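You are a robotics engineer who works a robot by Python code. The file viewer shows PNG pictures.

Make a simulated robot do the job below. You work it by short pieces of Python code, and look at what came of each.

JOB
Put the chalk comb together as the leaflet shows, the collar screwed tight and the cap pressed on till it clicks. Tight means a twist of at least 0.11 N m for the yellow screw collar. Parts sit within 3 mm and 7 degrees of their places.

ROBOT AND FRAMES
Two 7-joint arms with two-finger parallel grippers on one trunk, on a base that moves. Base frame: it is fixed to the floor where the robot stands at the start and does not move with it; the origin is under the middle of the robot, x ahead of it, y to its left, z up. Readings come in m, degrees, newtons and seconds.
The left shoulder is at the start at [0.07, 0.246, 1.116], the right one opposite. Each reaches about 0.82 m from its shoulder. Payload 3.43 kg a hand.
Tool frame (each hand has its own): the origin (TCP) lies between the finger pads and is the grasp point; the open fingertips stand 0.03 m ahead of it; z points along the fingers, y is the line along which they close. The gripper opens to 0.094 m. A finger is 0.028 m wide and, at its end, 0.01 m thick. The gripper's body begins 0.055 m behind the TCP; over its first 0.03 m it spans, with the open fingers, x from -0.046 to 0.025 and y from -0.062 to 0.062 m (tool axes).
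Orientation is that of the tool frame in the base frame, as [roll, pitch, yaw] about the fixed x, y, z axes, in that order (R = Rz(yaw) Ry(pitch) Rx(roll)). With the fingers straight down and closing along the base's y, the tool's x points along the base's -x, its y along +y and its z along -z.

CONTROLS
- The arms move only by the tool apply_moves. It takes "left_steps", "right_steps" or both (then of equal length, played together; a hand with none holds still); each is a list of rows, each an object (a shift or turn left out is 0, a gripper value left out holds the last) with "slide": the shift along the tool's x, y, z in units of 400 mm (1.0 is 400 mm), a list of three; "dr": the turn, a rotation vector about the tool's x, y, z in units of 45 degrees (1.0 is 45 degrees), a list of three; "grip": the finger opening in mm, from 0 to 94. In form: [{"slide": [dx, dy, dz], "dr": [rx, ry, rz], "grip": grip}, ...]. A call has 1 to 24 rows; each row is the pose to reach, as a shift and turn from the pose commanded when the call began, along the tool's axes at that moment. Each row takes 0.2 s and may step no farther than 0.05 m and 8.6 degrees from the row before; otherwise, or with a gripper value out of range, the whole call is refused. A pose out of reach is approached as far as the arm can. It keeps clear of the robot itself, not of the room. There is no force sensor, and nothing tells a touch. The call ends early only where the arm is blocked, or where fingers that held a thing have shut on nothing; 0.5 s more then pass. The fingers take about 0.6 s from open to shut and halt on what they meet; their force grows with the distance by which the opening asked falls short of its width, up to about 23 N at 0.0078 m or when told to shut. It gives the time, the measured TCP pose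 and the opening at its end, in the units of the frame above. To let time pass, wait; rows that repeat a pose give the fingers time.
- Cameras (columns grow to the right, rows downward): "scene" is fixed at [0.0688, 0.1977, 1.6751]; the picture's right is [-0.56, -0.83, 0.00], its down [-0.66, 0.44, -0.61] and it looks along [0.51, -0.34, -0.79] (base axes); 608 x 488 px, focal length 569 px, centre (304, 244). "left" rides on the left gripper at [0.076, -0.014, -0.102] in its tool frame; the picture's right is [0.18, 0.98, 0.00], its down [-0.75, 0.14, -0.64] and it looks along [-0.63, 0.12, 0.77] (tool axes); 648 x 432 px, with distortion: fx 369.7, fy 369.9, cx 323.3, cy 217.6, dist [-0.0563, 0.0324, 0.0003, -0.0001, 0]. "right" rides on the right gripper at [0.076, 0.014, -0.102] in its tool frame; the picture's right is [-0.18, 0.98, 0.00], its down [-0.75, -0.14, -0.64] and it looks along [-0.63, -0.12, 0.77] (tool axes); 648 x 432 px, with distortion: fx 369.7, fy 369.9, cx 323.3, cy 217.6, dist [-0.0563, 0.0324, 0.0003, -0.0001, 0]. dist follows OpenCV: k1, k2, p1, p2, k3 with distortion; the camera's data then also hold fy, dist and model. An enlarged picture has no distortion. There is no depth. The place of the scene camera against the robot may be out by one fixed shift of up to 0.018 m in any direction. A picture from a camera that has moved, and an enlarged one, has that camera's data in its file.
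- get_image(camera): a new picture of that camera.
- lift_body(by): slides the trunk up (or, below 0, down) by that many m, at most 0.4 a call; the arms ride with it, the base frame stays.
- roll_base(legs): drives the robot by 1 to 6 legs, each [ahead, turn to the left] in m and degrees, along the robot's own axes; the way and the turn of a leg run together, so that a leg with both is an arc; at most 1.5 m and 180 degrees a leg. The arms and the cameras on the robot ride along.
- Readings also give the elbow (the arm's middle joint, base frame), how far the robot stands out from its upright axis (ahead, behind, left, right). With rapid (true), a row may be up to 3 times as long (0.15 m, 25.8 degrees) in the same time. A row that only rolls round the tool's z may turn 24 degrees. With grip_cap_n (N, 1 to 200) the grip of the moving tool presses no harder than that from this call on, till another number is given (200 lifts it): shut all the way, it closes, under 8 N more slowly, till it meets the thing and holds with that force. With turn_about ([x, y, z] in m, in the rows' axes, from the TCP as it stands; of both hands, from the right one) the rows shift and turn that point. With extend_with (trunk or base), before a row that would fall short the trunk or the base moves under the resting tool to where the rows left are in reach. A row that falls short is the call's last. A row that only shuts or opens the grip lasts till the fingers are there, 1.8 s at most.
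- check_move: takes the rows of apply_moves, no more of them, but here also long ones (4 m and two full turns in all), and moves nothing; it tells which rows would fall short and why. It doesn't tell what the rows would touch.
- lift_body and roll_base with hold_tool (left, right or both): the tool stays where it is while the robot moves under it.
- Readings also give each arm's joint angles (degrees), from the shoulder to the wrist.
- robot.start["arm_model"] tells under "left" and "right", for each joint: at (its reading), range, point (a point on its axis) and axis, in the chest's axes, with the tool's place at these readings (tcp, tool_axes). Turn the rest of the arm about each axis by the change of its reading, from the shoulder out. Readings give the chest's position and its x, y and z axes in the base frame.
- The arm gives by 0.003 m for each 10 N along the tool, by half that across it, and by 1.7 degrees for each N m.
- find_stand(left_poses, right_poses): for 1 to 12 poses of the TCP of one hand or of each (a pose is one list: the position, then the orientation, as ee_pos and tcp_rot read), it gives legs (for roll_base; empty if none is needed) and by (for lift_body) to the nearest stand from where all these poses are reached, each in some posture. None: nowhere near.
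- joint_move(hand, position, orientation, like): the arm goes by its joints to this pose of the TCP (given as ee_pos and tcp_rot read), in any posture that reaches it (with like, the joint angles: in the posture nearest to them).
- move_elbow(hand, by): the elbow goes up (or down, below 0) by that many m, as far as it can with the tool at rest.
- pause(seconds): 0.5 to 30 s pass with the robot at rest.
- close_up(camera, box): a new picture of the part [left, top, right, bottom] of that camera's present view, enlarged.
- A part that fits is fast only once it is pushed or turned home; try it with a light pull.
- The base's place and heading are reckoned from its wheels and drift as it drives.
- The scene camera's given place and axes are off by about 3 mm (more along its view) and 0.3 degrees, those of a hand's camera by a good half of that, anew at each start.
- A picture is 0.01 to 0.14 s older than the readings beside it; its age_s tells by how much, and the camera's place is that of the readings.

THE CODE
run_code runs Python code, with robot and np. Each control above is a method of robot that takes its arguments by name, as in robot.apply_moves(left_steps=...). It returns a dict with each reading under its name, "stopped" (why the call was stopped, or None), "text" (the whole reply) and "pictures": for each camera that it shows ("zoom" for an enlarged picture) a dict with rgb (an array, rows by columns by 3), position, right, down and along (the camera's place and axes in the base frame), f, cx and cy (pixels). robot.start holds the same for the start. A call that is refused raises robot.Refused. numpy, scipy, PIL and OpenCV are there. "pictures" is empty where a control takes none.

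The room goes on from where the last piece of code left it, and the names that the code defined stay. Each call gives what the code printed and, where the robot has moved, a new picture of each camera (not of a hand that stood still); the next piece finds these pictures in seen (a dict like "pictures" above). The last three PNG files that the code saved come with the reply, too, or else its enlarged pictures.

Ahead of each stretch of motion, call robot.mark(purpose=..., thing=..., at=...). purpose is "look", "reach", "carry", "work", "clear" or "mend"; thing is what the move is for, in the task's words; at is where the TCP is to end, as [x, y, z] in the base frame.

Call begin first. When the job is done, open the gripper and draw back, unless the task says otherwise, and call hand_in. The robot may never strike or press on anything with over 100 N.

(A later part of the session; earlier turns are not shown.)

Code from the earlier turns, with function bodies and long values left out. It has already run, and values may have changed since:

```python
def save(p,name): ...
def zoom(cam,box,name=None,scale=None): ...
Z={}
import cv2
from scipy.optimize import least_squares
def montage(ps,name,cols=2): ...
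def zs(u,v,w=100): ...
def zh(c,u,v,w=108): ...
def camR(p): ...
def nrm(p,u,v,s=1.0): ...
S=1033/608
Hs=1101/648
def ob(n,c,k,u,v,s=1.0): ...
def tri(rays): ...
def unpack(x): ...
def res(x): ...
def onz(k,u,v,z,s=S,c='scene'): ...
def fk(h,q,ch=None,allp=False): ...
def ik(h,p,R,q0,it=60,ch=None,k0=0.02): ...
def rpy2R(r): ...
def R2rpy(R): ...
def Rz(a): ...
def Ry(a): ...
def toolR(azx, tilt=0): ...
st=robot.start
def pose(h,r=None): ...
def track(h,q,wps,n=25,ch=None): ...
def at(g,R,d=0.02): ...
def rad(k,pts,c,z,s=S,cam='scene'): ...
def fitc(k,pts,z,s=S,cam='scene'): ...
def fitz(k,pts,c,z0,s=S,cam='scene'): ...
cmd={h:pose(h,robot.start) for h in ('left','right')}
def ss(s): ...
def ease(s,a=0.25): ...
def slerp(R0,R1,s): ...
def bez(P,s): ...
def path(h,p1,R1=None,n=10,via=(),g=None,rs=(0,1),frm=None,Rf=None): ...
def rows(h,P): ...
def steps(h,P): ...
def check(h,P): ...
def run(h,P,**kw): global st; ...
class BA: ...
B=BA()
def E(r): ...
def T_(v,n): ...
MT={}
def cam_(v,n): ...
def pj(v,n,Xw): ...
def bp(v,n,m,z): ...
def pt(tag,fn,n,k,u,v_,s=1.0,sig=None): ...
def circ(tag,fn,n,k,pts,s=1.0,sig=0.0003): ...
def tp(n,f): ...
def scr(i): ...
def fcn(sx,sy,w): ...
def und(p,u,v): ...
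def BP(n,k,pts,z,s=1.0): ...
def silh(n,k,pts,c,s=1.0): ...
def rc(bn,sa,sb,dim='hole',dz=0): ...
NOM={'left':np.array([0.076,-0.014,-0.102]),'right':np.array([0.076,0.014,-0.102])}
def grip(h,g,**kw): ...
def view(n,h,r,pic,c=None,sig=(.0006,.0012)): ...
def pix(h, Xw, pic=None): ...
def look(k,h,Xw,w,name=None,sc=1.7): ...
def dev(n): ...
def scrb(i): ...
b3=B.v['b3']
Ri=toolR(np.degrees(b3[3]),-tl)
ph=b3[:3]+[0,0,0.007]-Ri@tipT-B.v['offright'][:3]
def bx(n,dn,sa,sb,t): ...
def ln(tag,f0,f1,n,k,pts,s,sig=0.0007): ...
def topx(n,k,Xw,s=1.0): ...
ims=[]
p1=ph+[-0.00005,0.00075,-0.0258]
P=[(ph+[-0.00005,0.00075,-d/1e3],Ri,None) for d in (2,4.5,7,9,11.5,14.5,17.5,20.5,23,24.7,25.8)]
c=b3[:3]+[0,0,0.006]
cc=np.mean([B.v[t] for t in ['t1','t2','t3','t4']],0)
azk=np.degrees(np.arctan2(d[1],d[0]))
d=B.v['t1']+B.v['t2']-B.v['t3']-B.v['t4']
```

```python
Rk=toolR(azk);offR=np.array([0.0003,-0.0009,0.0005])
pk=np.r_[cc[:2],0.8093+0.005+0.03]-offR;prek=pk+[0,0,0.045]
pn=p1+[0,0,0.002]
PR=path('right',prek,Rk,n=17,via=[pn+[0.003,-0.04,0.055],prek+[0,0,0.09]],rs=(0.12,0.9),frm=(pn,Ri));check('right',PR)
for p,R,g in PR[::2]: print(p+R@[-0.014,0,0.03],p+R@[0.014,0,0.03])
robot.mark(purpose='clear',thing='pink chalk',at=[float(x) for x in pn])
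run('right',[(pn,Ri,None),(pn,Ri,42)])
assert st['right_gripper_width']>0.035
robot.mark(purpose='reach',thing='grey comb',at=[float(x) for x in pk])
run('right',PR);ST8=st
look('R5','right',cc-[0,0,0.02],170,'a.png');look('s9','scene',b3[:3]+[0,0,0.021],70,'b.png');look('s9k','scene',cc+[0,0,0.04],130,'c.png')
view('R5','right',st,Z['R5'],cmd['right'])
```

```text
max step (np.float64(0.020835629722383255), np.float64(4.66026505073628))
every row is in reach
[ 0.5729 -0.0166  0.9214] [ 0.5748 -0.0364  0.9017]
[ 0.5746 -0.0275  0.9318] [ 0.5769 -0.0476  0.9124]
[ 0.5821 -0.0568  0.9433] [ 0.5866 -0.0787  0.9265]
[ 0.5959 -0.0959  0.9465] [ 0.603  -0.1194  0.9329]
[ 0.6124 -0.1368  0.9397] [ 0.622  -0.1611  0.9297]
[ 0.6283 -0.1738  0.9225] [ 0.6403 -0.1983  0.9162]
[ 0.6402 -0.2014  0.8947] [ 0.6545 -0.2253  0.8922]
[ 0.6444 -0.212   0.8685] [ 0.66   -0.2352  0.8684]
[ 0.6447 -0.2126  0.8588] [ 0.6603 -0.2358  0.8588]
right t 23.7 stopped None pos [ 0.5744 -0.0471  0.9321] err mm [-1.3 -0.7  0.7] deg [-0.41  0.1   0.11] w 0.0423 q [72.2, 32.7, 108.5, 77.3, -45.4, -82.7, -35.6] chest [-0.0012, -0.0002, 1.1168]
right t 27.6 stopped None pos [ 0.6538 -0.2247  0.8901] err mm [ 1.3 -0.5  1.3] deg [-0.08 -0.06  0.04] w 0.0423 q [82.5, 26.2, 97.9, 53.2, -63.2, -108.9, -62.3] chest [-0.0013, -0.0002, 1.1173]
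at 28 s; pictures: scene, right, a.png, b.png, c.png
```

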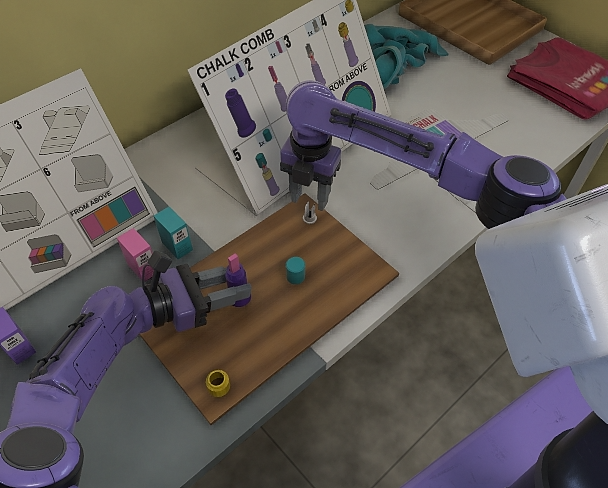

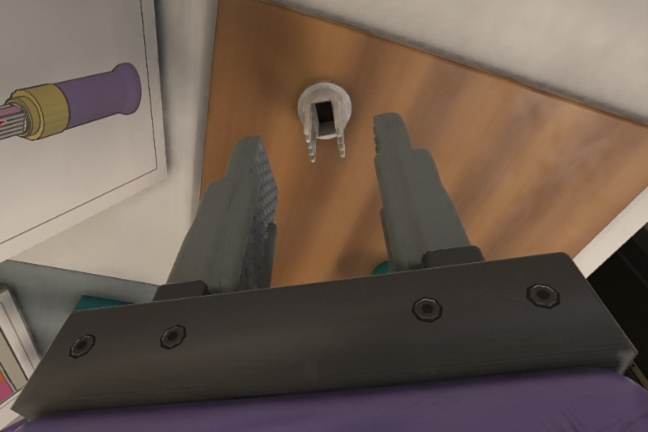

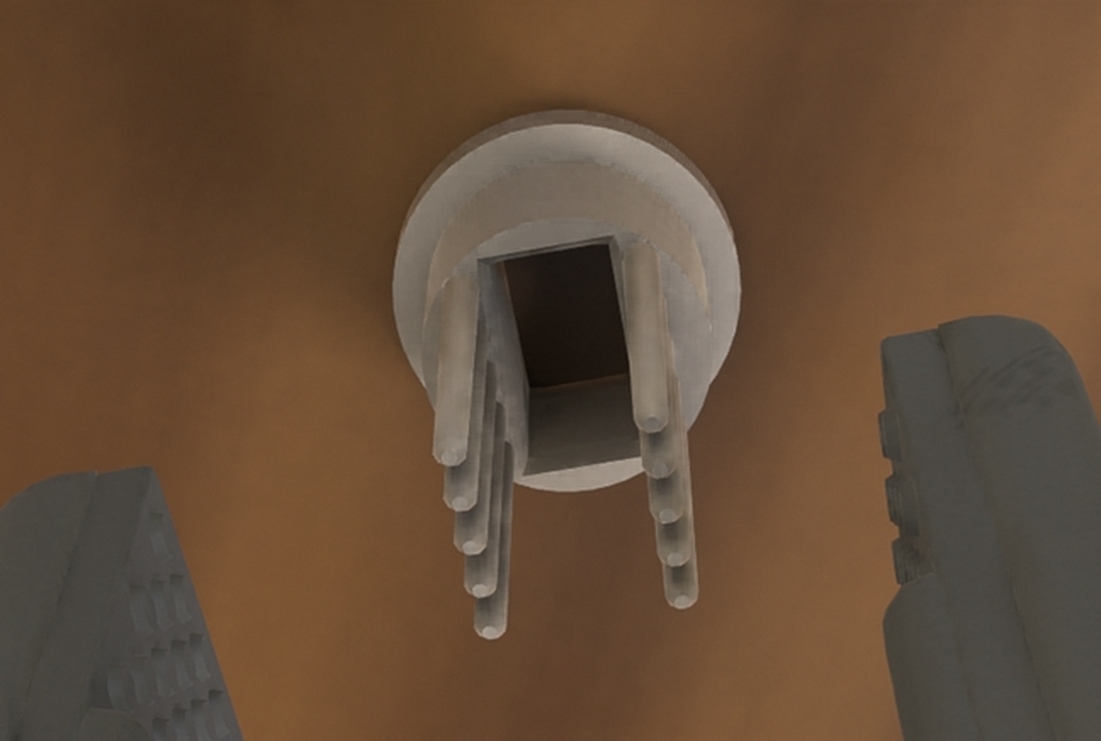

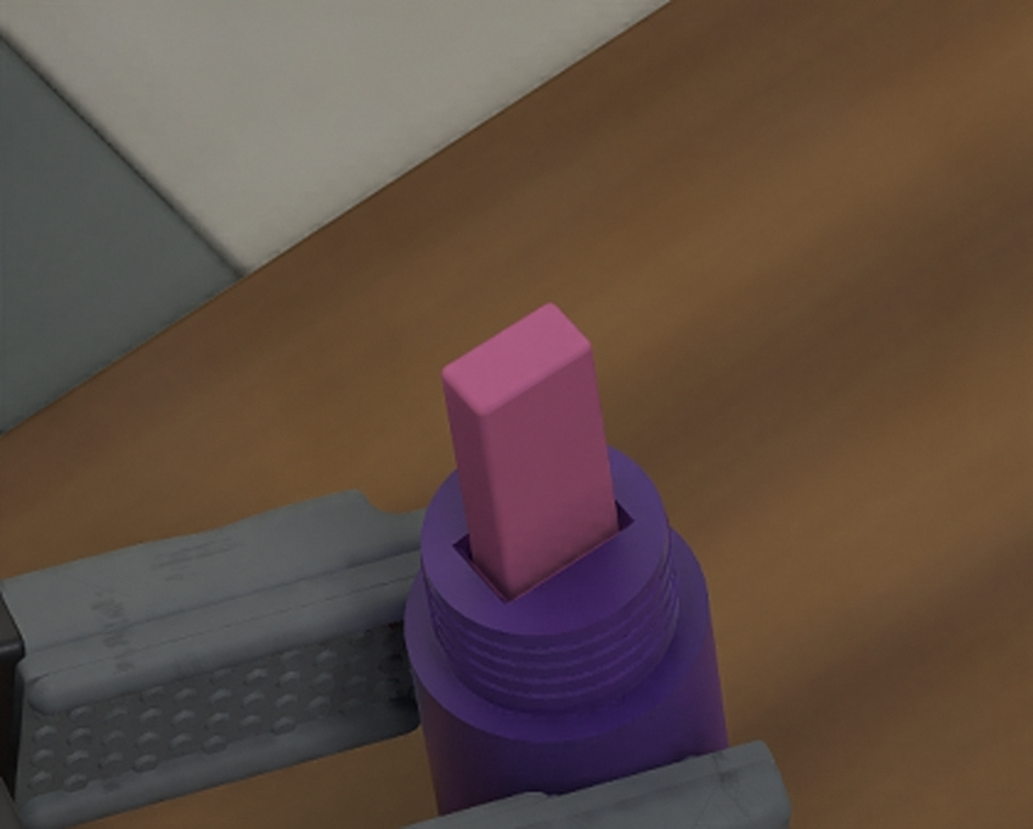

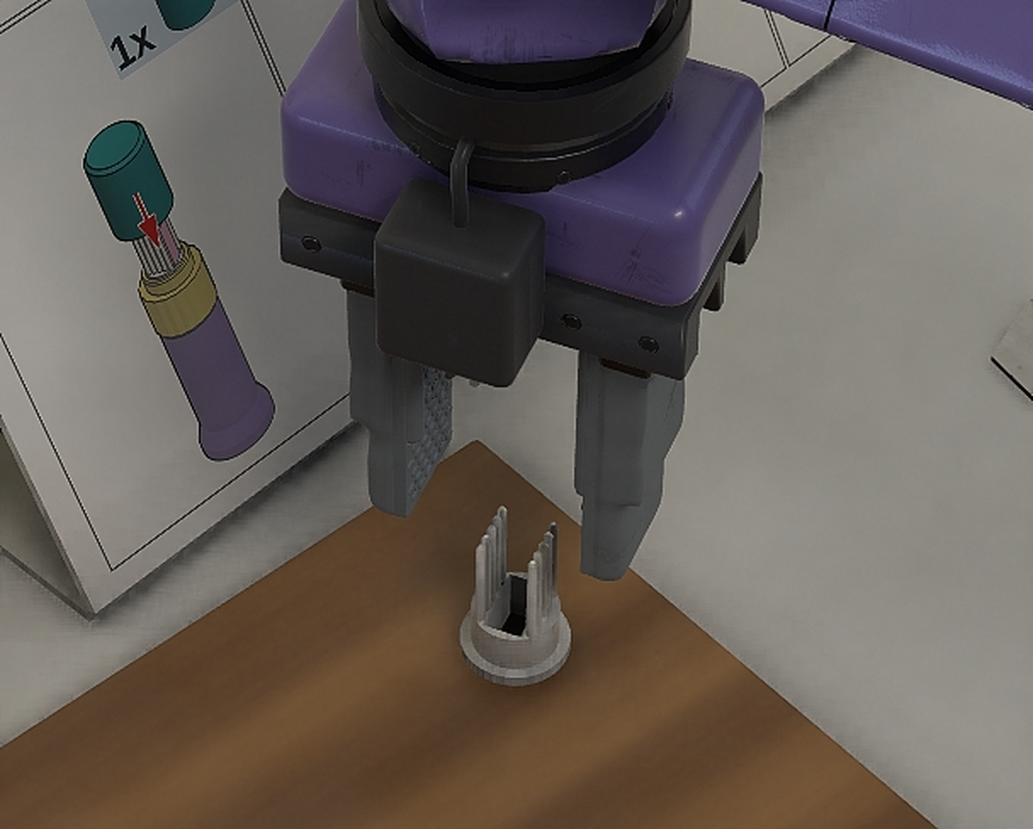

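```python
for n,a in [('t1',(450,457)),('t2',(489,632)),('t3',(654,424)),('t4',(682,601))]: pt(n,n,'R5','R5',*a,Hs)
for i,a in [(0,(648,344)),(1,(572,321)),(3,(311,243))]: pt('scrR5',tp('R5',scrb(i)),'scene','s9k',*a,S,.0004)
B.solve();print(dev('R5'),B.v['right'])
cc=np.mean([B.v[t] for t in ['t1','t2','t3','t4']],0);p,R=T_(B.v,'R5');print(cc,p,(cc-p)*1e3,[R.T@(B.v[t]-p) for t in ['t1','t2','t3','t4']])
def fz(n,k,pts,c,s,z0):
    r=least_squares(lambda x:1e3*(np.concatenate([np.linalg.norm(BP(n_,k_,p_,x[0],s_)[:,:2]-c[:2],axis=1) for n_,k_,p_,s_ in zip(n,k,pts,s)])-x[1]),[z0,0.015],x_scale=1e-3);return r.x,r.fun.round(2)
print('flange top',fz(['scene','R5'],['comb','R5'],[[(369,532),(658,532),(513,644)],[(392,290),(741,285),(570,124)]],cc,[S,Hs],.81))
print('bottom',fz(['scene','R5','L3'],['comb','R5','L4comb'],[[(513,664),(370,555),(657,555)],[(570,110)],[(980-648,617-436)]],cc,[S,Hs,1],.81))
print('hub top',fz(['scene','R5'],['comb','R5'],[[(399,458),(631,458),(513,546),(513,368)],[(570,217),(570,492)]],cc,[S,Hs],.81))
```

```text
cost 42.6 n 486 worst [(1.6, 'cmd:R1'), (1.5, 'cmd:L1'), (1.3, 'cap:R0'), (1.3, 'b3:scene'), (1.2, 'cap:scene'), (1.1, 'cmd:R5')]
(array([ 1.0779, -0.6355,  0.887 ]), array([-0.1449, -0.0768,  0.0403])) [-0.0008  0.0002  0.0026 -0.0009 -0.0016 -0.0016]
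[ 0.6525 -0.2248  0.8501] [ 0.6536 -0.2248  0.8897] [ -1.1006   0.033  -39.5796] [array([ 0.0059, -0.0057,  0.0396]), array([-0.0073, -0.0058,  0.0395]), array([0.0058, 0.0076, 0.0396]), array([-0.0073,  0.0074,  0.0396])]
flange top (array([0.813 , 0.0135]), array([ 0.01, -0.  ,  0.06,  0.05,  0.01, -0.13]))
bottom (array([0.81  , 0.0135]), array([ 0.08, -0.02,  0.04, -0.09, -0.02]))
hub top (array([0.824 , 0.0108]), array([-0.05, -0.04,  0.08, -0.08, -0.1 ,  0.19]))
at 28 s; pictures: none, as the robot has not moved
```

```python
pk2=prek+[-0.001,0,-0.045]
run('right',path('right',pk2,n=6))
grip('right',0);ST9=st
look('R6','right',cc-[0,0,0.02],220,'a.png');look('s10','scene',cc-[0,0,0.02],70,'b.png');look('L10','left',cc-[0,0,0.03],108,'c.png')
view('R6','right',st,Z['R6'],cmd['right'])
```

```text
right t 29.1 stopped None pos [ 0.6524 -0.2262  0.8454] err mm [ 0.9 -2.   1.6] deg [0.   0.   0.04] w 0.0423 q [78.4, 25.5, 97.8, 51.7, -67.6, -103.5, -65.6] chest [-0.0013, 0.0003, 1.1155]
right t 30.0 stopped None pos [ 0.6526 -0.2266  0.8453] err mm [ 1.1 -2.4  1.5] deg [-0.08 -0.06  0.04] w 0.0204 q [78.4, 25.4, 97.7, 51.6, -67.6, -103.4, -65.7] chest [-0.0014, 0.0003, 1.1155]
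at 30 s; pictures: scene, right, a.png, b.png, c.png
```

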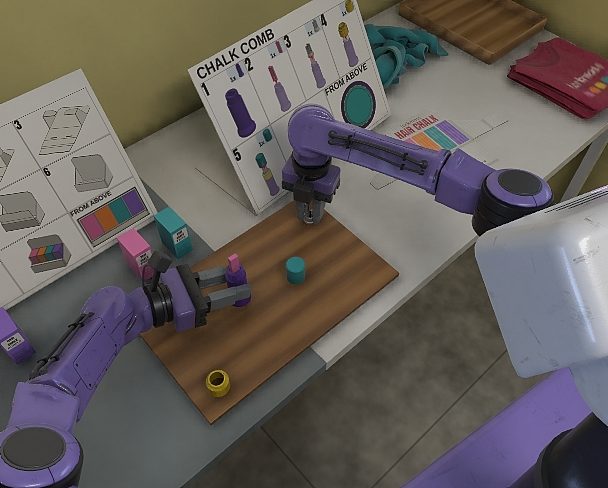

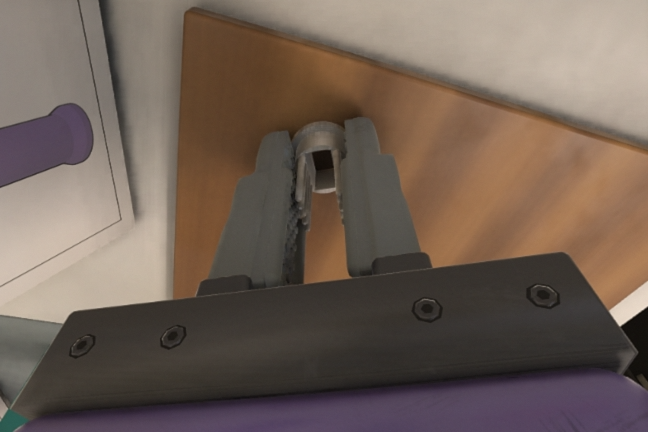

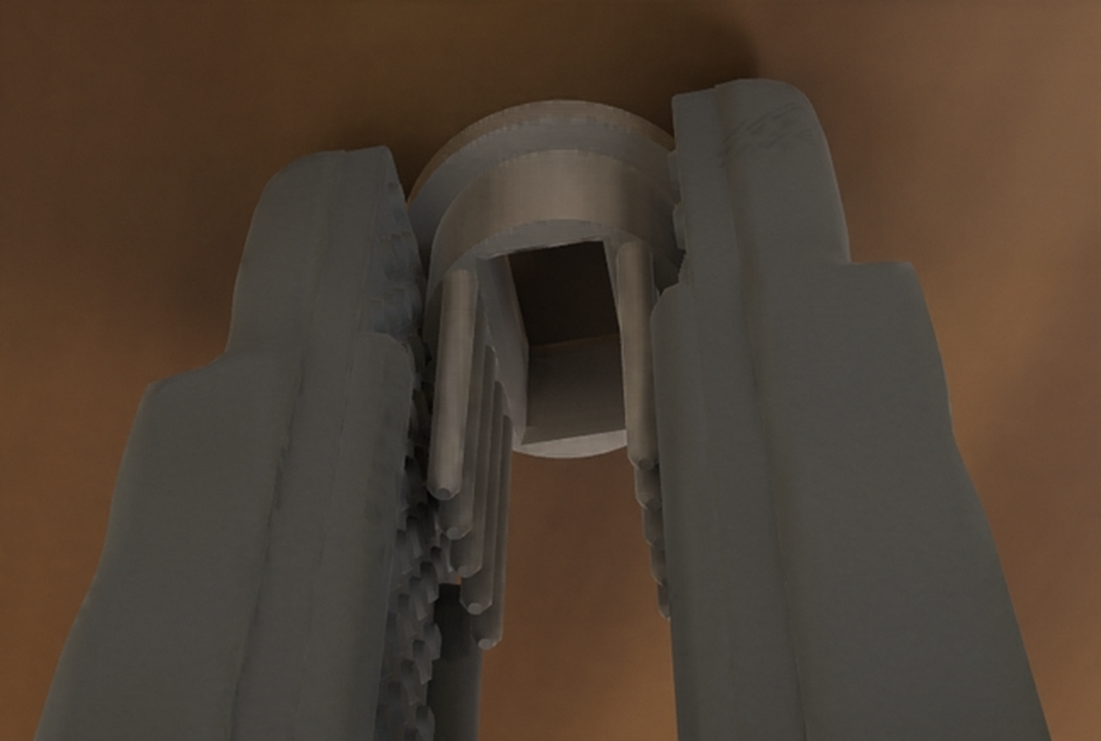

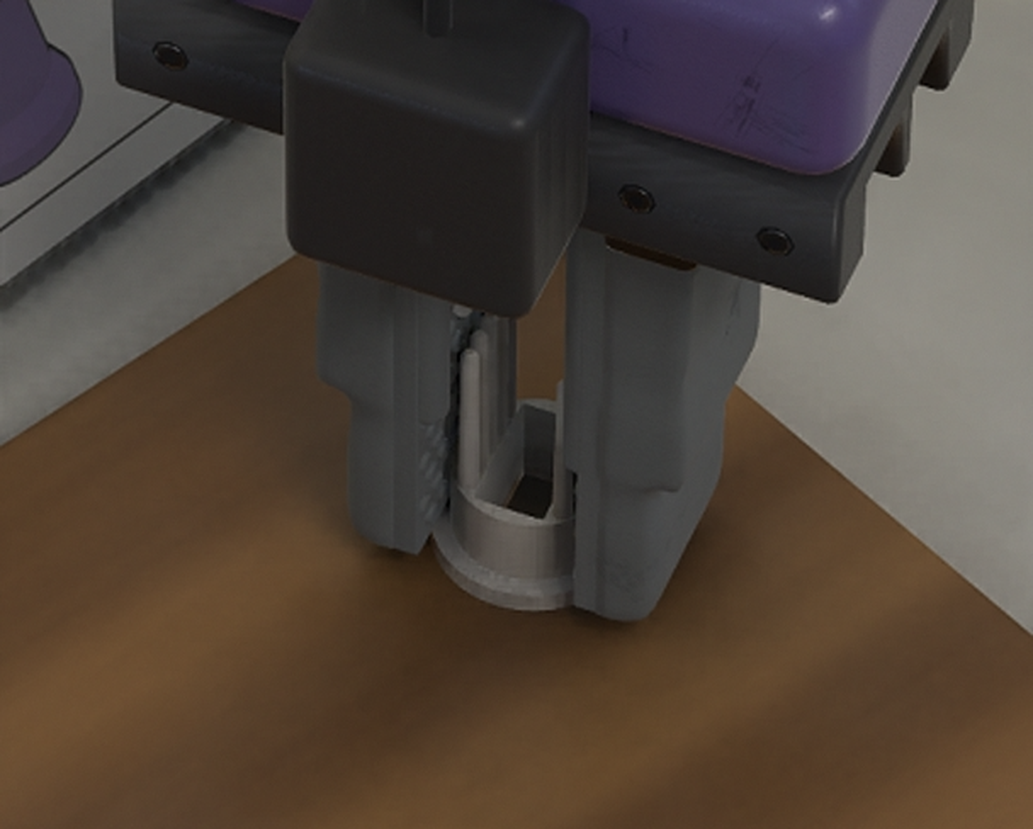

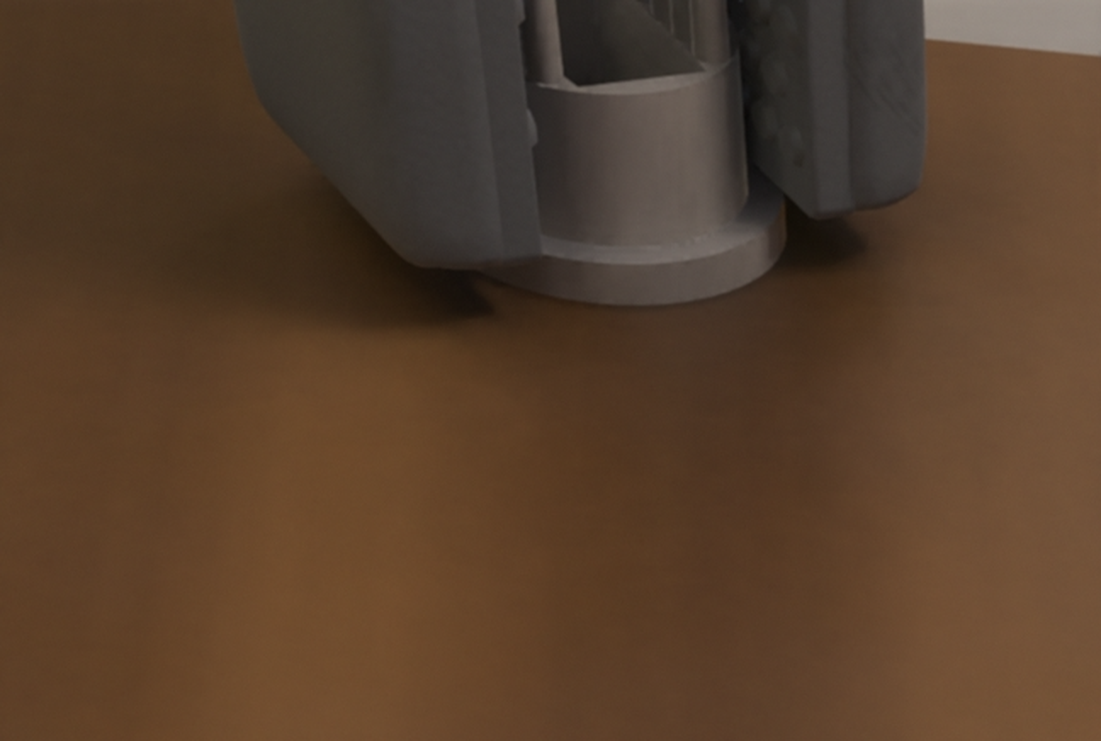

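```python
for i,a in [(0,(775,241)),(1,(637,199)),(3,(170,56))]: pt('scrR6',tp('R6',scrb(i)),'scene','s10',*a,S,.0003)
B.add('kT',[0,0,0.035,0,0,0],[.003,.001,.003,.05,.004,.004])
def kp(x): return lambda v:v['kT'][:3]+E([v['kT'][4],v['kT'][5],0])@E([0,0,v['kT'][3]])@np.array(x)
for x,a in [((.0066,-.0066,-.04),(444,493)),((-.0066,-.0066,-.04),(486,643)),((.0066,.0066,-.04),(645,464))]: pt('kT',tp('R6',kp(x)),'R6','R6',*a,Hs)
circ('kT',lambda v:(*tp('R6',kp((0,0,-.014)))(v),0.0108),'R6','R6',[(565,219),(565,458)],Hs,.00015)
circ('kT',lambda v:(*tp('R6',kp((0,0,0)))(v),0.0135),'R6','R6',[(560,100),(440,155),(650,123)],Hs,.00015)
circ('kT',lambda v:(*tp('R6',kp((0,0,0)))(v),0.0135),'L7','L10',[(640,304),(786,236),(520,287)],Hs,.0003)
B.f.append(('kTz',lambda v:np.array([(tp('R6',kp((0,0,0)))(v)[2]-0.810)/.0002])))
B.solve(['kT','R6'],['kT','scrR6','cmd:R6']);print(B.v['kT'],dev('R6'))
ckt=bx('ck2','ckd',0,0,1)(B.v);print(ckt)
Rk2=toolR(np.degrees(B.v['b3'][3]+B.v['kT'][3]));offR=np.array([0.0005,-0.0009,0.0007])
pk3=ckt+[0,0,0.007]-Rk2@B.v['kT'][:3]-offR
PR=path('right',pk3,Rk2,n=17,via=[pk2+[0,0,0.13],pk3+[0,0,0.05]],rs=(0.15,0.85));check('right',PR)
for p,R,g in PR[::2]: print(p+R@B.v['kT'][:3])
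```

```text
cost 6.0 n 39 worst [(1.6, 'kTz'), (1.1, 'kT:R6'), (1.1, 'cmd:R6'), (0.9, 'kT:R6'), (0.7, 'kT:L7'), (0.6, 'scrR6:scene')]
[-0.0007  0.0001  0.0344  0.0028 -0.0033 -0.0039] (array([ 0.313 , -1.3722,  0.8775]), array([-0.1171, -0.0469, -0.0081]))
[ 0.5735 -0.0223  0.9283]
max step (np.float64(0.028320930326476465), np.float64(2.78747147929912))
every row is in reach
[ 0.651  -0.2236  0.813 ]
[ 0.6495 -0.2197  0.8401]
[ 0.641  -0.1974  0.8843]
[ 0.6256 -0.1575  0.9208]
[ 0.6075 -0.1106  0.9441]
[ 0.5903 -0.0661  0.9541]
[ 0.5776 -0.0333  0.9506]
[ 0.5734 -0.0222  0.9398]
[ 0.573  -0.0214  0.9346]
at 30 s; pictures: scene
```

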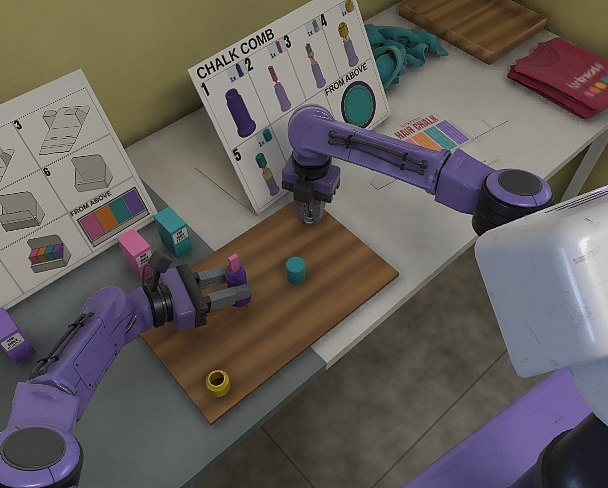

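```python
robot.mark(purpose='carry',thing='grey comb',at=[float(x) for x in pk3-[0,0,0.039]])
run('right',PR);ST10=st
look('R7','right',ckt+[0,0,0.004],200,'a.png');look('s11','scene',ckt+[0,0,0.012],80,'b.png');look('s11b','scene',ckt+[0,0,0.09],110,'c.png')
view('R7','right',st,Z['R7'],cmd['right'])
```

```text
right t 33.8 stopped None pos [ 0.5738 -0.0234  0.9689] err mm [ 0.6 -1.3 -0.1] deg [ 0.21 -0.08  0.23] w 0.0204 q [94.1, 12.6, 91.0, 67.6, -49.4, -113.9, -3.1] chest [0.0013, -0.0002, 1.1177]
at 34 s; pictures: scene, right, a.png, b.png, c.png
```

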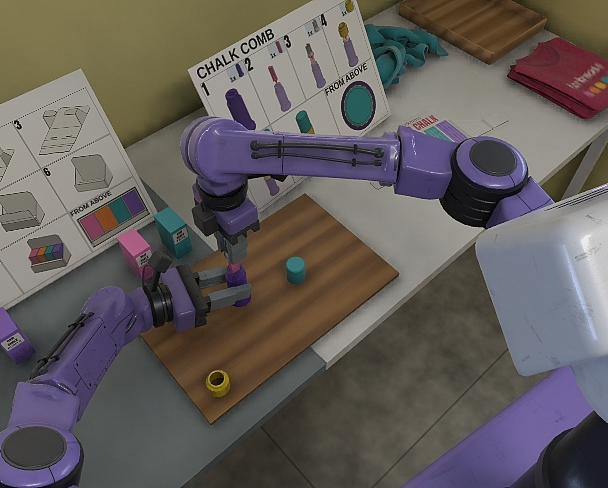

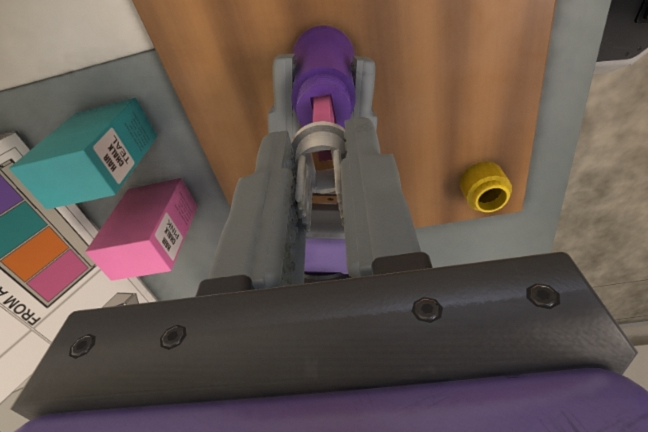

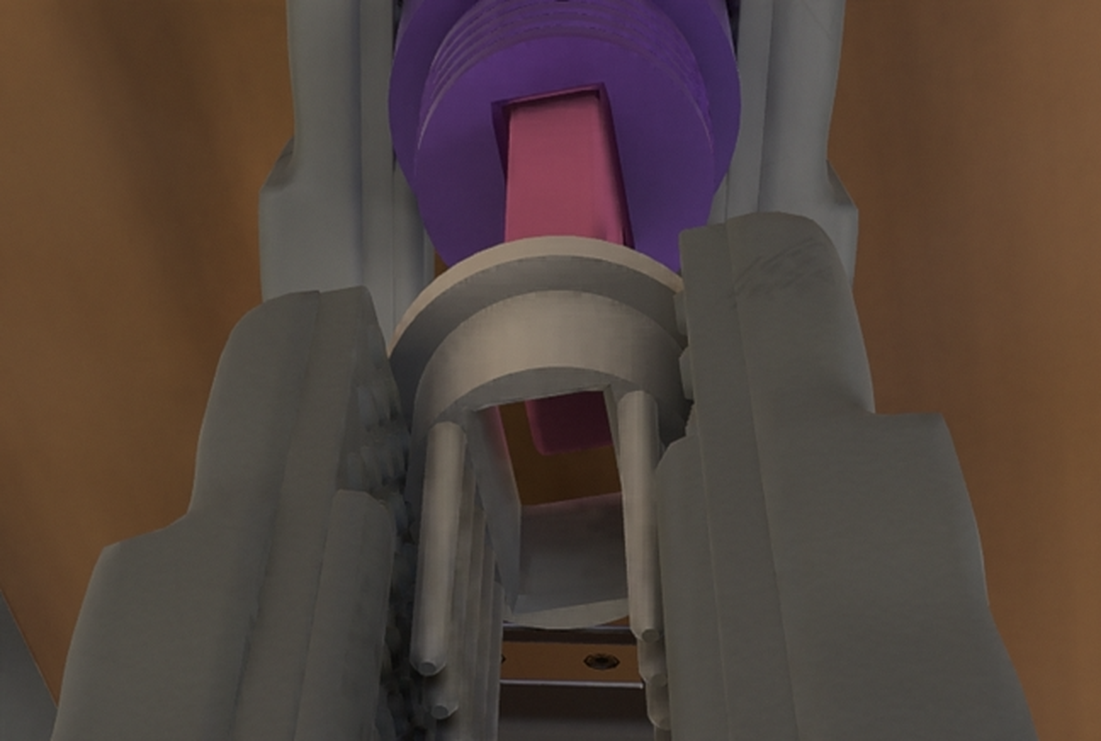

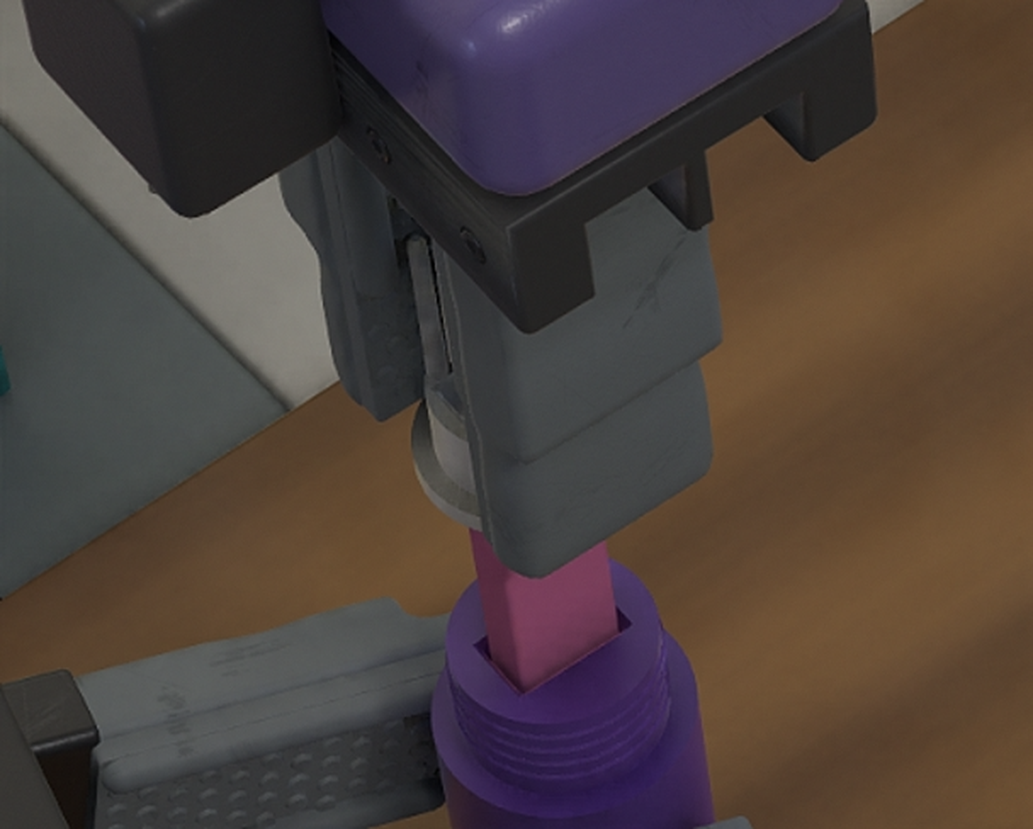

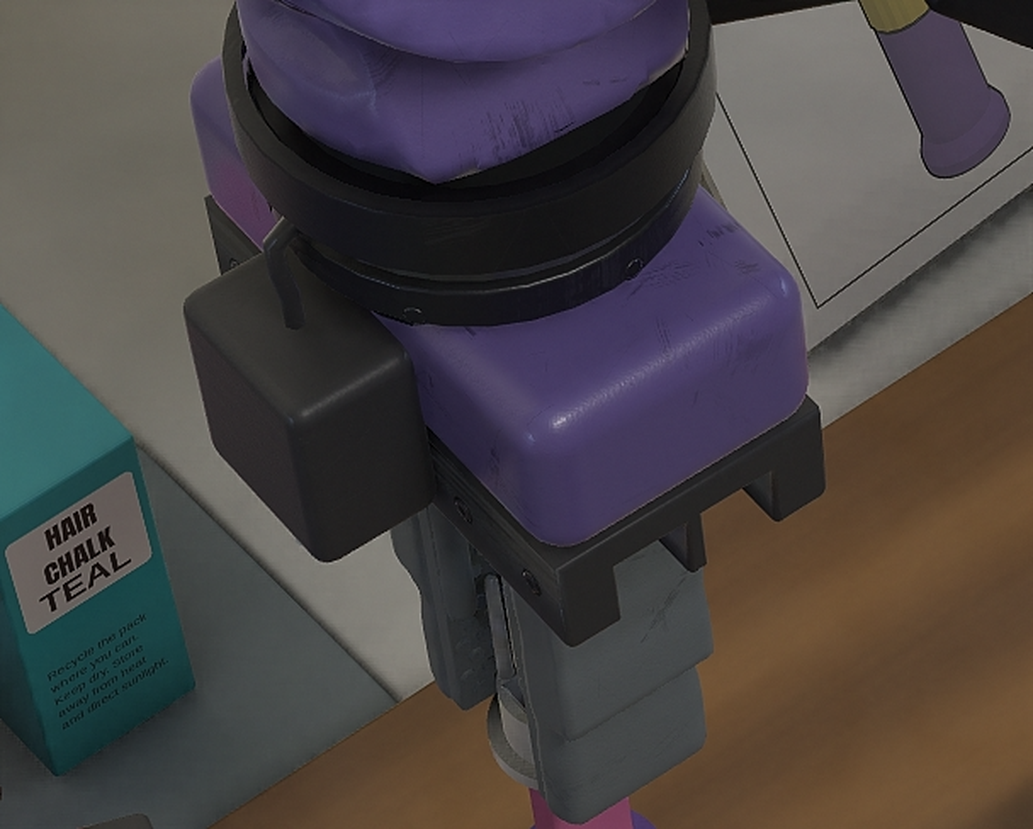

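```python
for sg,a in [((1,1),(490,102)),((1,-1),(604,83))]: pt('b3',rc('b3',*sg),'R7','R7',*a,Hs)
pt('ck2',bx('ck2','ckd',-1,1,1),'R7','R7',537,458,Hs,.001)
ln('ck2',bx('ck2','ckd',1,1,0),bx('ck2','ckd',1,1,1),'R7','R7',[(504,238)],Hs,.001)
for i,a in [(0,(473,244)),(1,(378,146))]: pt('scrR7',tp('R7',scrb(i)),'scene','s11',*a,S,.0003)
for x,a in [((.0066,-.0066,-.04),(427,668)),((.0066,.0066,-.04),(649,636))]: pt('kT',tp('R7',kp(x)),'R7','R7',*a,Hs)
pt('kT',tp('R7',kp((-.0066,-.0066,-.04))),'scene','s11',415,238,S)
circ('kT',lambda v:(*tp('R7',kp((0,0,0)))(v),0.0135),'R7','R7',[(555,236),(420,297),(660,265)],Hs,.00015)
circ('kT',lambda v:(*tp('R7',kp((0,0,0)))(v),0.0135),'scene','s11',[(470,527),(435,503),(416,468)],S,.0002)
B.solve();print(dev('R7'),B.v['kT'])
ckt=bx('ck2','ckd',0,0,1)(B.v);kb=tp('R7',kp((0,0,0)))(B.v);d=tp('R7',kp((1,0,0)))(B.v)-kb
print((kb-ckt)*1e3,(kb-B.v['b3'][:3])*1e3,np.degrees(np.arctan2(d[1],d[0])-B.v['b3'][3]))
Z['R7col']=zoom('right',[432,152,540,224],'a.png',1.7)
```

```text
cost 54.3 n 560 worst [(1.8, 'cmd:R1'), (1.5, 'cmd:L1'), (1.4, 'kT:R6'), (1.4, 'b3:scene'), (1.3, 'cmd:R7'), (1.3, 'ck2:R7')]
(array([ 0.7594, -1.2716,  0.6248]), array([ 0.1066, -0.0653,  0.1358])) [-0.0007 -0.      0.0345  0.003  -0.0021 -0.0029]
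[ 0.6879 -0.5122  5.9336] [ 0.2887 -0.37   39.1598] 0.14776785888916466
at 34 s; pictures: a.png
```

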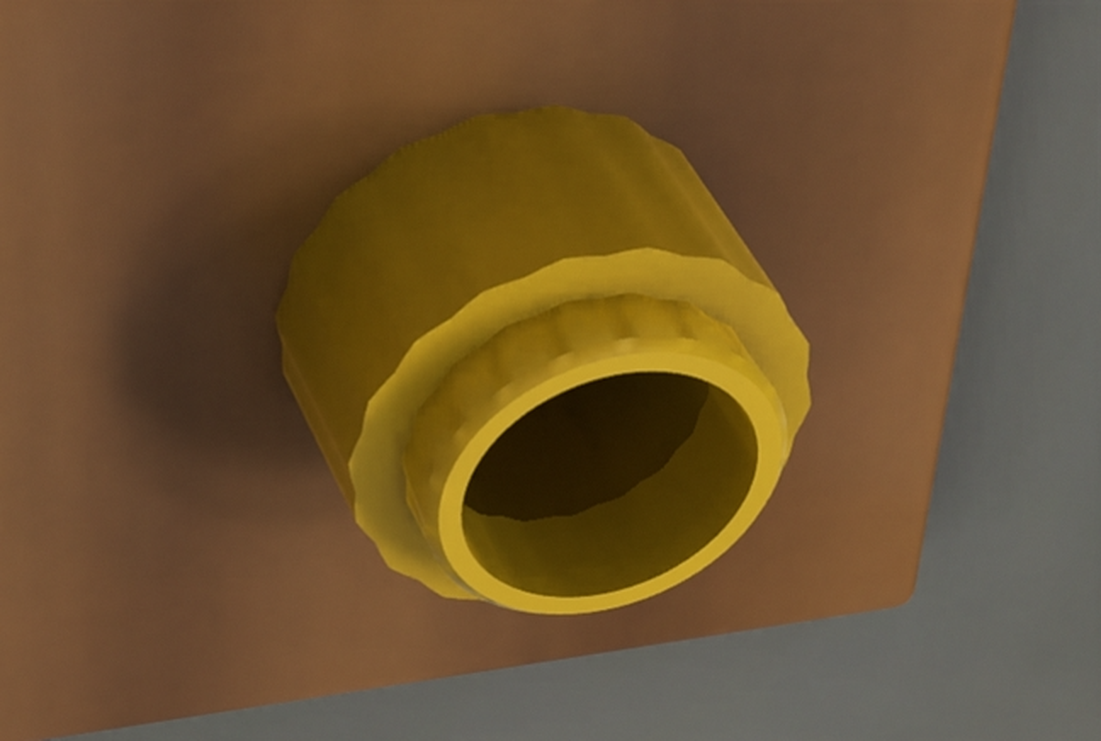

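```python
q0=pk3+[-0.00045,0.00045,0]
run('right',[(q0-[0,0,d/1e3],Rk2,None) for d in (1.5,3.5,5.5,7.5,9.5,11.5,13)])
ez=st['right_ee_pos'][2]-cmd['right'][0][2]
if ez<0.003 and not st['stopped']:
    run('right',[(q0-[0,0,d/1e3],Rk2,None) for d in (16,20.5,25.5,30.5,35,38,40,41)])
ST11=st
look('R8','right',B.v['b3'][:3]+[0,0,0.012],220,'a.png');look('L12','left',B.v['b3'][:3]+[0,0,0.003],180,'b.png');look('s12','scene',ckt,80,'c.png')
```

```text
right t 35.5 stopped None pos [ 0.5731 -0.0217  0.9567] err mm [ 0.3 -0.1  0.7] deg [ 0.21 -0.08  0.23] w 0.0204 q [93.0, 12.8, 90.3, 68.2, -50.9, -112.1, -3.8] chest [0.0013, -0.0002, 1.1177]
right t 37.5 stopped None pos [ 0.5738 -0.0228  0.9297] err mm [ 1.  -1.2  1.7] deg [ 0.11 -0.09  0.13] w 0.0204 q [91.0, 12.9, 89.3, 68.3, -53.8, -109.2, -5.2] chest [0.0001, -0.0001, 1.1146]
at 38 s; pictures: scene, right, a.png, b.png, c.png
```

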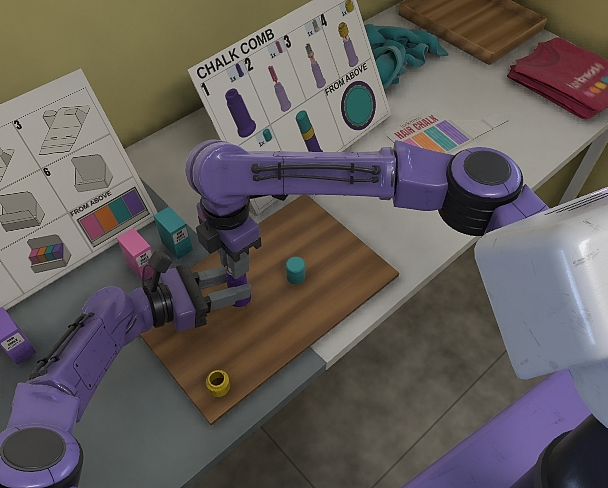

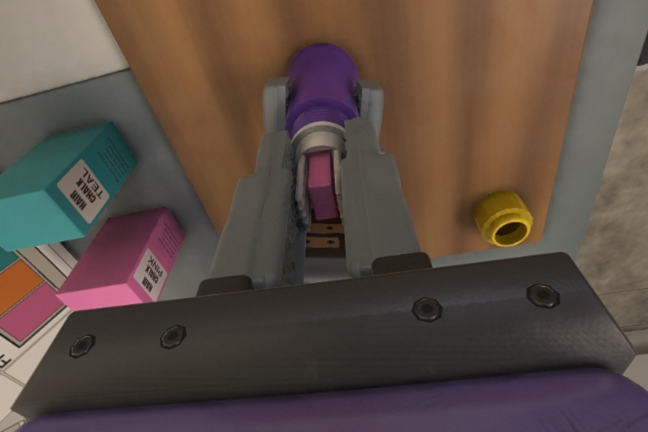

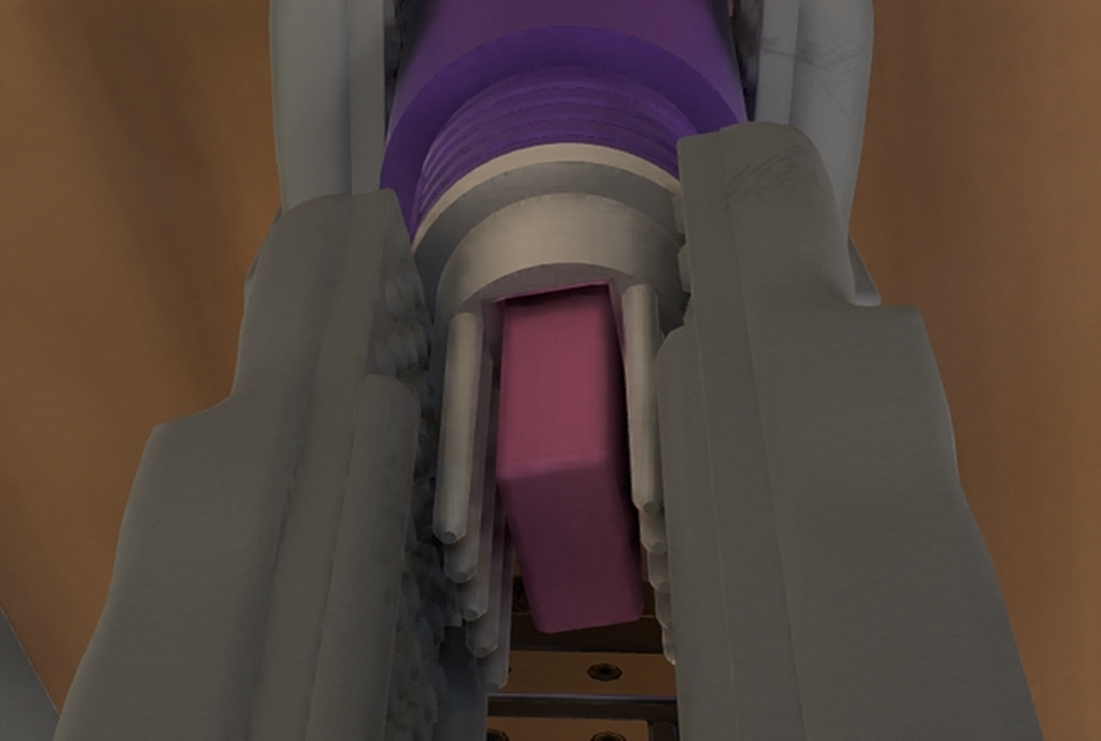

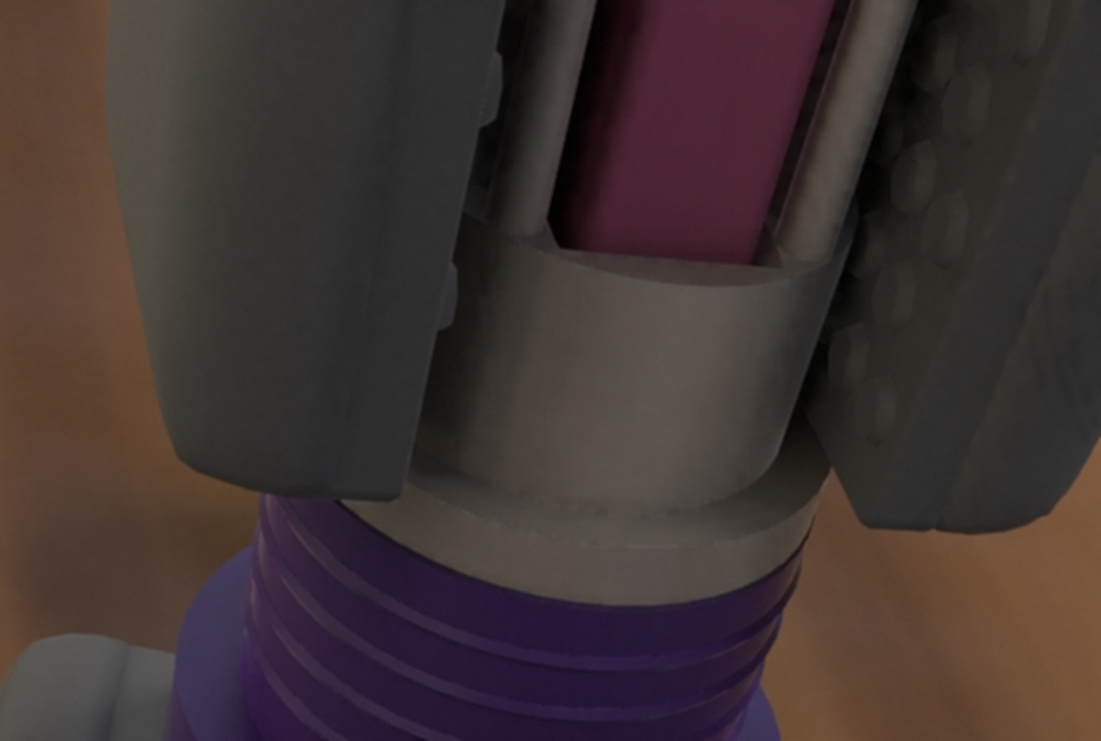

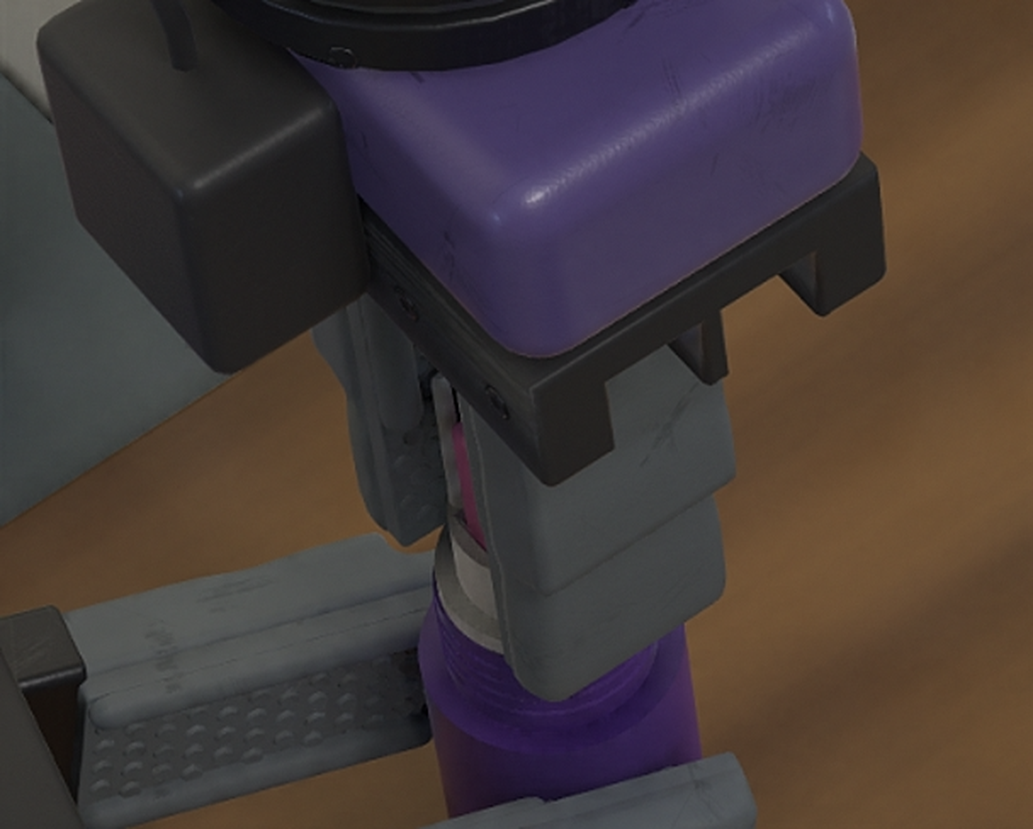

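```python
B.add('col',[0.448,0.088,0.839,0.0113]);B.add('colo',[0.013])
circ('col',lambda v:v['col'],'scene','collar',[(338,340),(643,315),(497,185),(482,468)],S,.00015)
circ('col',lambda v:v['col'],'R7','R7col',[(462,515),(759,447),(655,371),(570,597)],Hs,.00015)
circ('col',lambda v:(*v['col'][:3],v['colo'][0]),'scene','collar',[(313,340),(667,315),(497,163),(482,492)],S,.00015)
circ('col',lambda v:(*v['col'][:3],v['colo'][0]),'R7','R7col',[(439,520),(782,445),(660,351),(565,613)],Hs,.00015)
B.solve(['col','colo'],['col']);col=B.v['col'];print(col,B.v['colo'])
print('sh',fz(['scene','R7'],['collar','R7col'],[[(259,398),(528,141),(474,595),(742,335)],[(349,465),(649,247),(811,402),(384,567),(487,289)]],col,[S,Hs],.83))
print('bot',fz(['scene','R7'],['collar','R7col'],[[(510,705),(761,524),(355,650),(668,655),(313,587)],[(276,319),(555,105),(627,117)]],col,[S,Hs],.81))
print('inner step',fz(['scene'],['collar'],[[(525,243),(440,255),(375,315),(605,265)]],col,[S],.83))
print('inner bot',fz(['scene'],['collar'],[[(545,306),(460,322),(385,385),(620,320)]],col,[S],.81))
print('shoulder',fz(['scene','L7'],['s9','L12'],[[(404,635),(708,600),(550,740)],[(177,640),(215,570)]],B.v['b3'],[S,Hs],.88))
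from scipy.spatial import cKDTree
def boxp(x,y,z,d=0.006): return np.stack(np.meshgrid(*[np.linspace(a,b,int((b-a)/d)+2) for a,b in (x,y,z)]),-1).reshape(-1,3)
rng=np.random.default_rng(0);SPH=rng.normal(size=(500,3));SPH/=np.linalg.norm(SPH,axis=1)[:,None]
def cloud(h,p,R,w,elbow):
    cm=NOM[h]-0.012*MT[h][1][:,2]
    d={'fing':boxp((-.014,.014),(-w/2-.016,w/2+.016),(-.07,.03)),'body':boxp((-.025,.025),(-.05,.05),(-.105,-.055)),'box':boxp((-.046,-.025),(-.018,.018),(-.105,-.055)),
       'fl':np.array([[.039*np.cos(a),.039*np.sin(a),z] for a in np.linspace(0,6.28,40) for z in np.linspace(-.15,-.105,8)]),'cam':np.r_[cm+SPH*.024,np.array([.055,cm[1]/2,-.125])+SPH*.02],'wrist':[0,0,-.19]+SPH*.06}
    d={k:p+v@R.T for k,v in d.items()};wr=p-R[:,2]*.19
    d['fore']=np.concatenate([wr+(np.array(elbow)-wr)*s+SPH*.055 for s in np.linspace(0,1,14)]);return d
CL=cloud('left',*pose('left'),0.033,st['left_elbow']);TL={k:cKDTree(v) for k,v in CL.items()}
def clear(p,R,w,elbow=(0.35,-0.24,1.15)):
    c=cloud('right',p,R,w,elbow);return sorted((round(float(t.query(v)[0].min()),3),a,b) for a,v in c.items() for b,t in TL.items())[:3]
pc=np.r_[col[:2],0.844]
print(st['text'])
for az in (150,180,200,220,240,270,300):
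    print(az,clear(pc,toolR(az),0.056));track('right',st['right_joint angles'],[('c',pc,toolR(az))])
```

```text
cost 11.6 n 16 worst [(2.5, 'col:scene'), (2.1, 'col:scene'), (1.4, 'col:R7'), (1.3, 'col:R7')]
[0.4483 0.0871 0.8378 0.0113] [0.0131]
sh (array([0.8309, 0.0181]), array([ 0.28, -0.05,  0.02, -0.4 , -0.16,  0.11,  0.03,  0.1 ,  0.07]))
bot (array([0.8105, 0.0183]), array([-0.05, -0.47,  0.4 , -0.14,  0.16, -0.19,  0.2 ,  0.09]))
inner step (array([0.8286, 0.0113]), array([-0.47,  0.29,  0.38, -0.2 ]))
inner bot (array([0.8119, 0.0135]), array([-0.28,  0.2 ,  0.32, -0.24]))
shoulder (array([0.8801, 0.0171]), array([ 0.19, -0.31,  0.06,  0.04,  0.02]))
time: 37.5
left_ee_pos: [0.5751, -0.0074, 0.8599]
left_tcp_rot: [-179.5, -78.1, -97.3]
left_gripper_width: 0.0328
left_joint angles: [84.5, 19.8, 56.4, 58.4, 40.2, -69.8, 78.1]
left_elbow: [0.347, 0.3206, 1.0701]
right_ee_pos: [0.5738, -0.0228, 0.9297]
right_tcp_rot: [-179.9, 0.1, -84.2]
right_gripper_width: 0.0204
right_joint angles: [91.0, 12.9, 89.3, 68.3, -53.8, -109.2, -5.2]
right_elbow: [0.3578, -0.2814, 1.1221]
right joints allow a turn about the tool's z of: [220.0, -180.0]
trunk travel left (down, up): [-0.696, 0.144]
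robot x, y, heading: [0.0026, -0.0049, -0.3]
stands out: [0.65, 0.272, 0.401, 0.348]
chest position: [0.0001, -0.0001, 1.1146]
chest axes: [[1.0, 0.0, 0.0005], [0.0, 1.0, -0.0001], [-0.0005, 0.0001, 1.0]]
150 [(0.038, 'box', 'body'), (0.047, 'body', 'body'), (0.047, 'body', 'fore')]
  c [105.  -4.  60.  82. -47. -74. 127.] err 0.0000/0.0000 elbow [ 0.351 -0.2    1.178] wrist [0.448 0.087 1.034]
180 [(0.039, 'box', 'body'), (0.041, 'body', 'fore'), (0.055, 'wrist', 'fore')]
  c [101.  -2.  64.  82. -52. -78. 100.] err 0.0000/0.0000 elbow [ 0.355 -0.21   1.16 ] wrist [0.448 0.087 1.034]
200 [(0.038, 'box', 'body'), (0.042, 'body', 'body'), (0.047, 'body', 'fore')]
  c [ 99.  -1.  67.  82. -54. -81.  82.] err 0.0000/0.0000 elbow [ 0.357 -0.215  1.149] wrist [0.448 0.087 1.034]
220 [(0.034, 'body', 'body'), (0.042, 'box', 'body'), (0.045, 'fing', 'body')]
  c [ 96.   0.  70.  82. -56. -84.  63.] err 0.0000/0.0000 elbow [ 0.359 -0.219  1.139] wrist [0.448 0.087 1.034]
240 [(0.031, 'body', 'body'), (0.041, 'fing', 'body'), (0.048, 'body', 'fl')]
  c [ 94.   1.  72.  82. -58. -87.  45.] err 0.0000/0.0000 elbow [ 0.36  -0.223  1.128] wrist [0.448 0.087 1.034]
270 [(0.034, 'body', 'body'), (0.042, 'fing', 'body'), (0.049, 'box', 'fore')]
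  c [ 91.   2.  76.  82. -60. -90.  16.] err 0.0000/0.0000 elbow [ 0.36  -0.227  1.114] wrist [0.448 0.087 1.034]
300 [(0.032, 'body', 'body'), (0.042, 'body', 'fore'), (0.043, 'fing', 'body')]
  c [ 88.   2.  79.  82. -62. -94. -12.] err 0.0000/0.0000 elbow [ 0.36 -0.23  1.1 ] wrist [0.448 0.087 1.034]
at 38 s; pictures: none, as the robot has not moved
```

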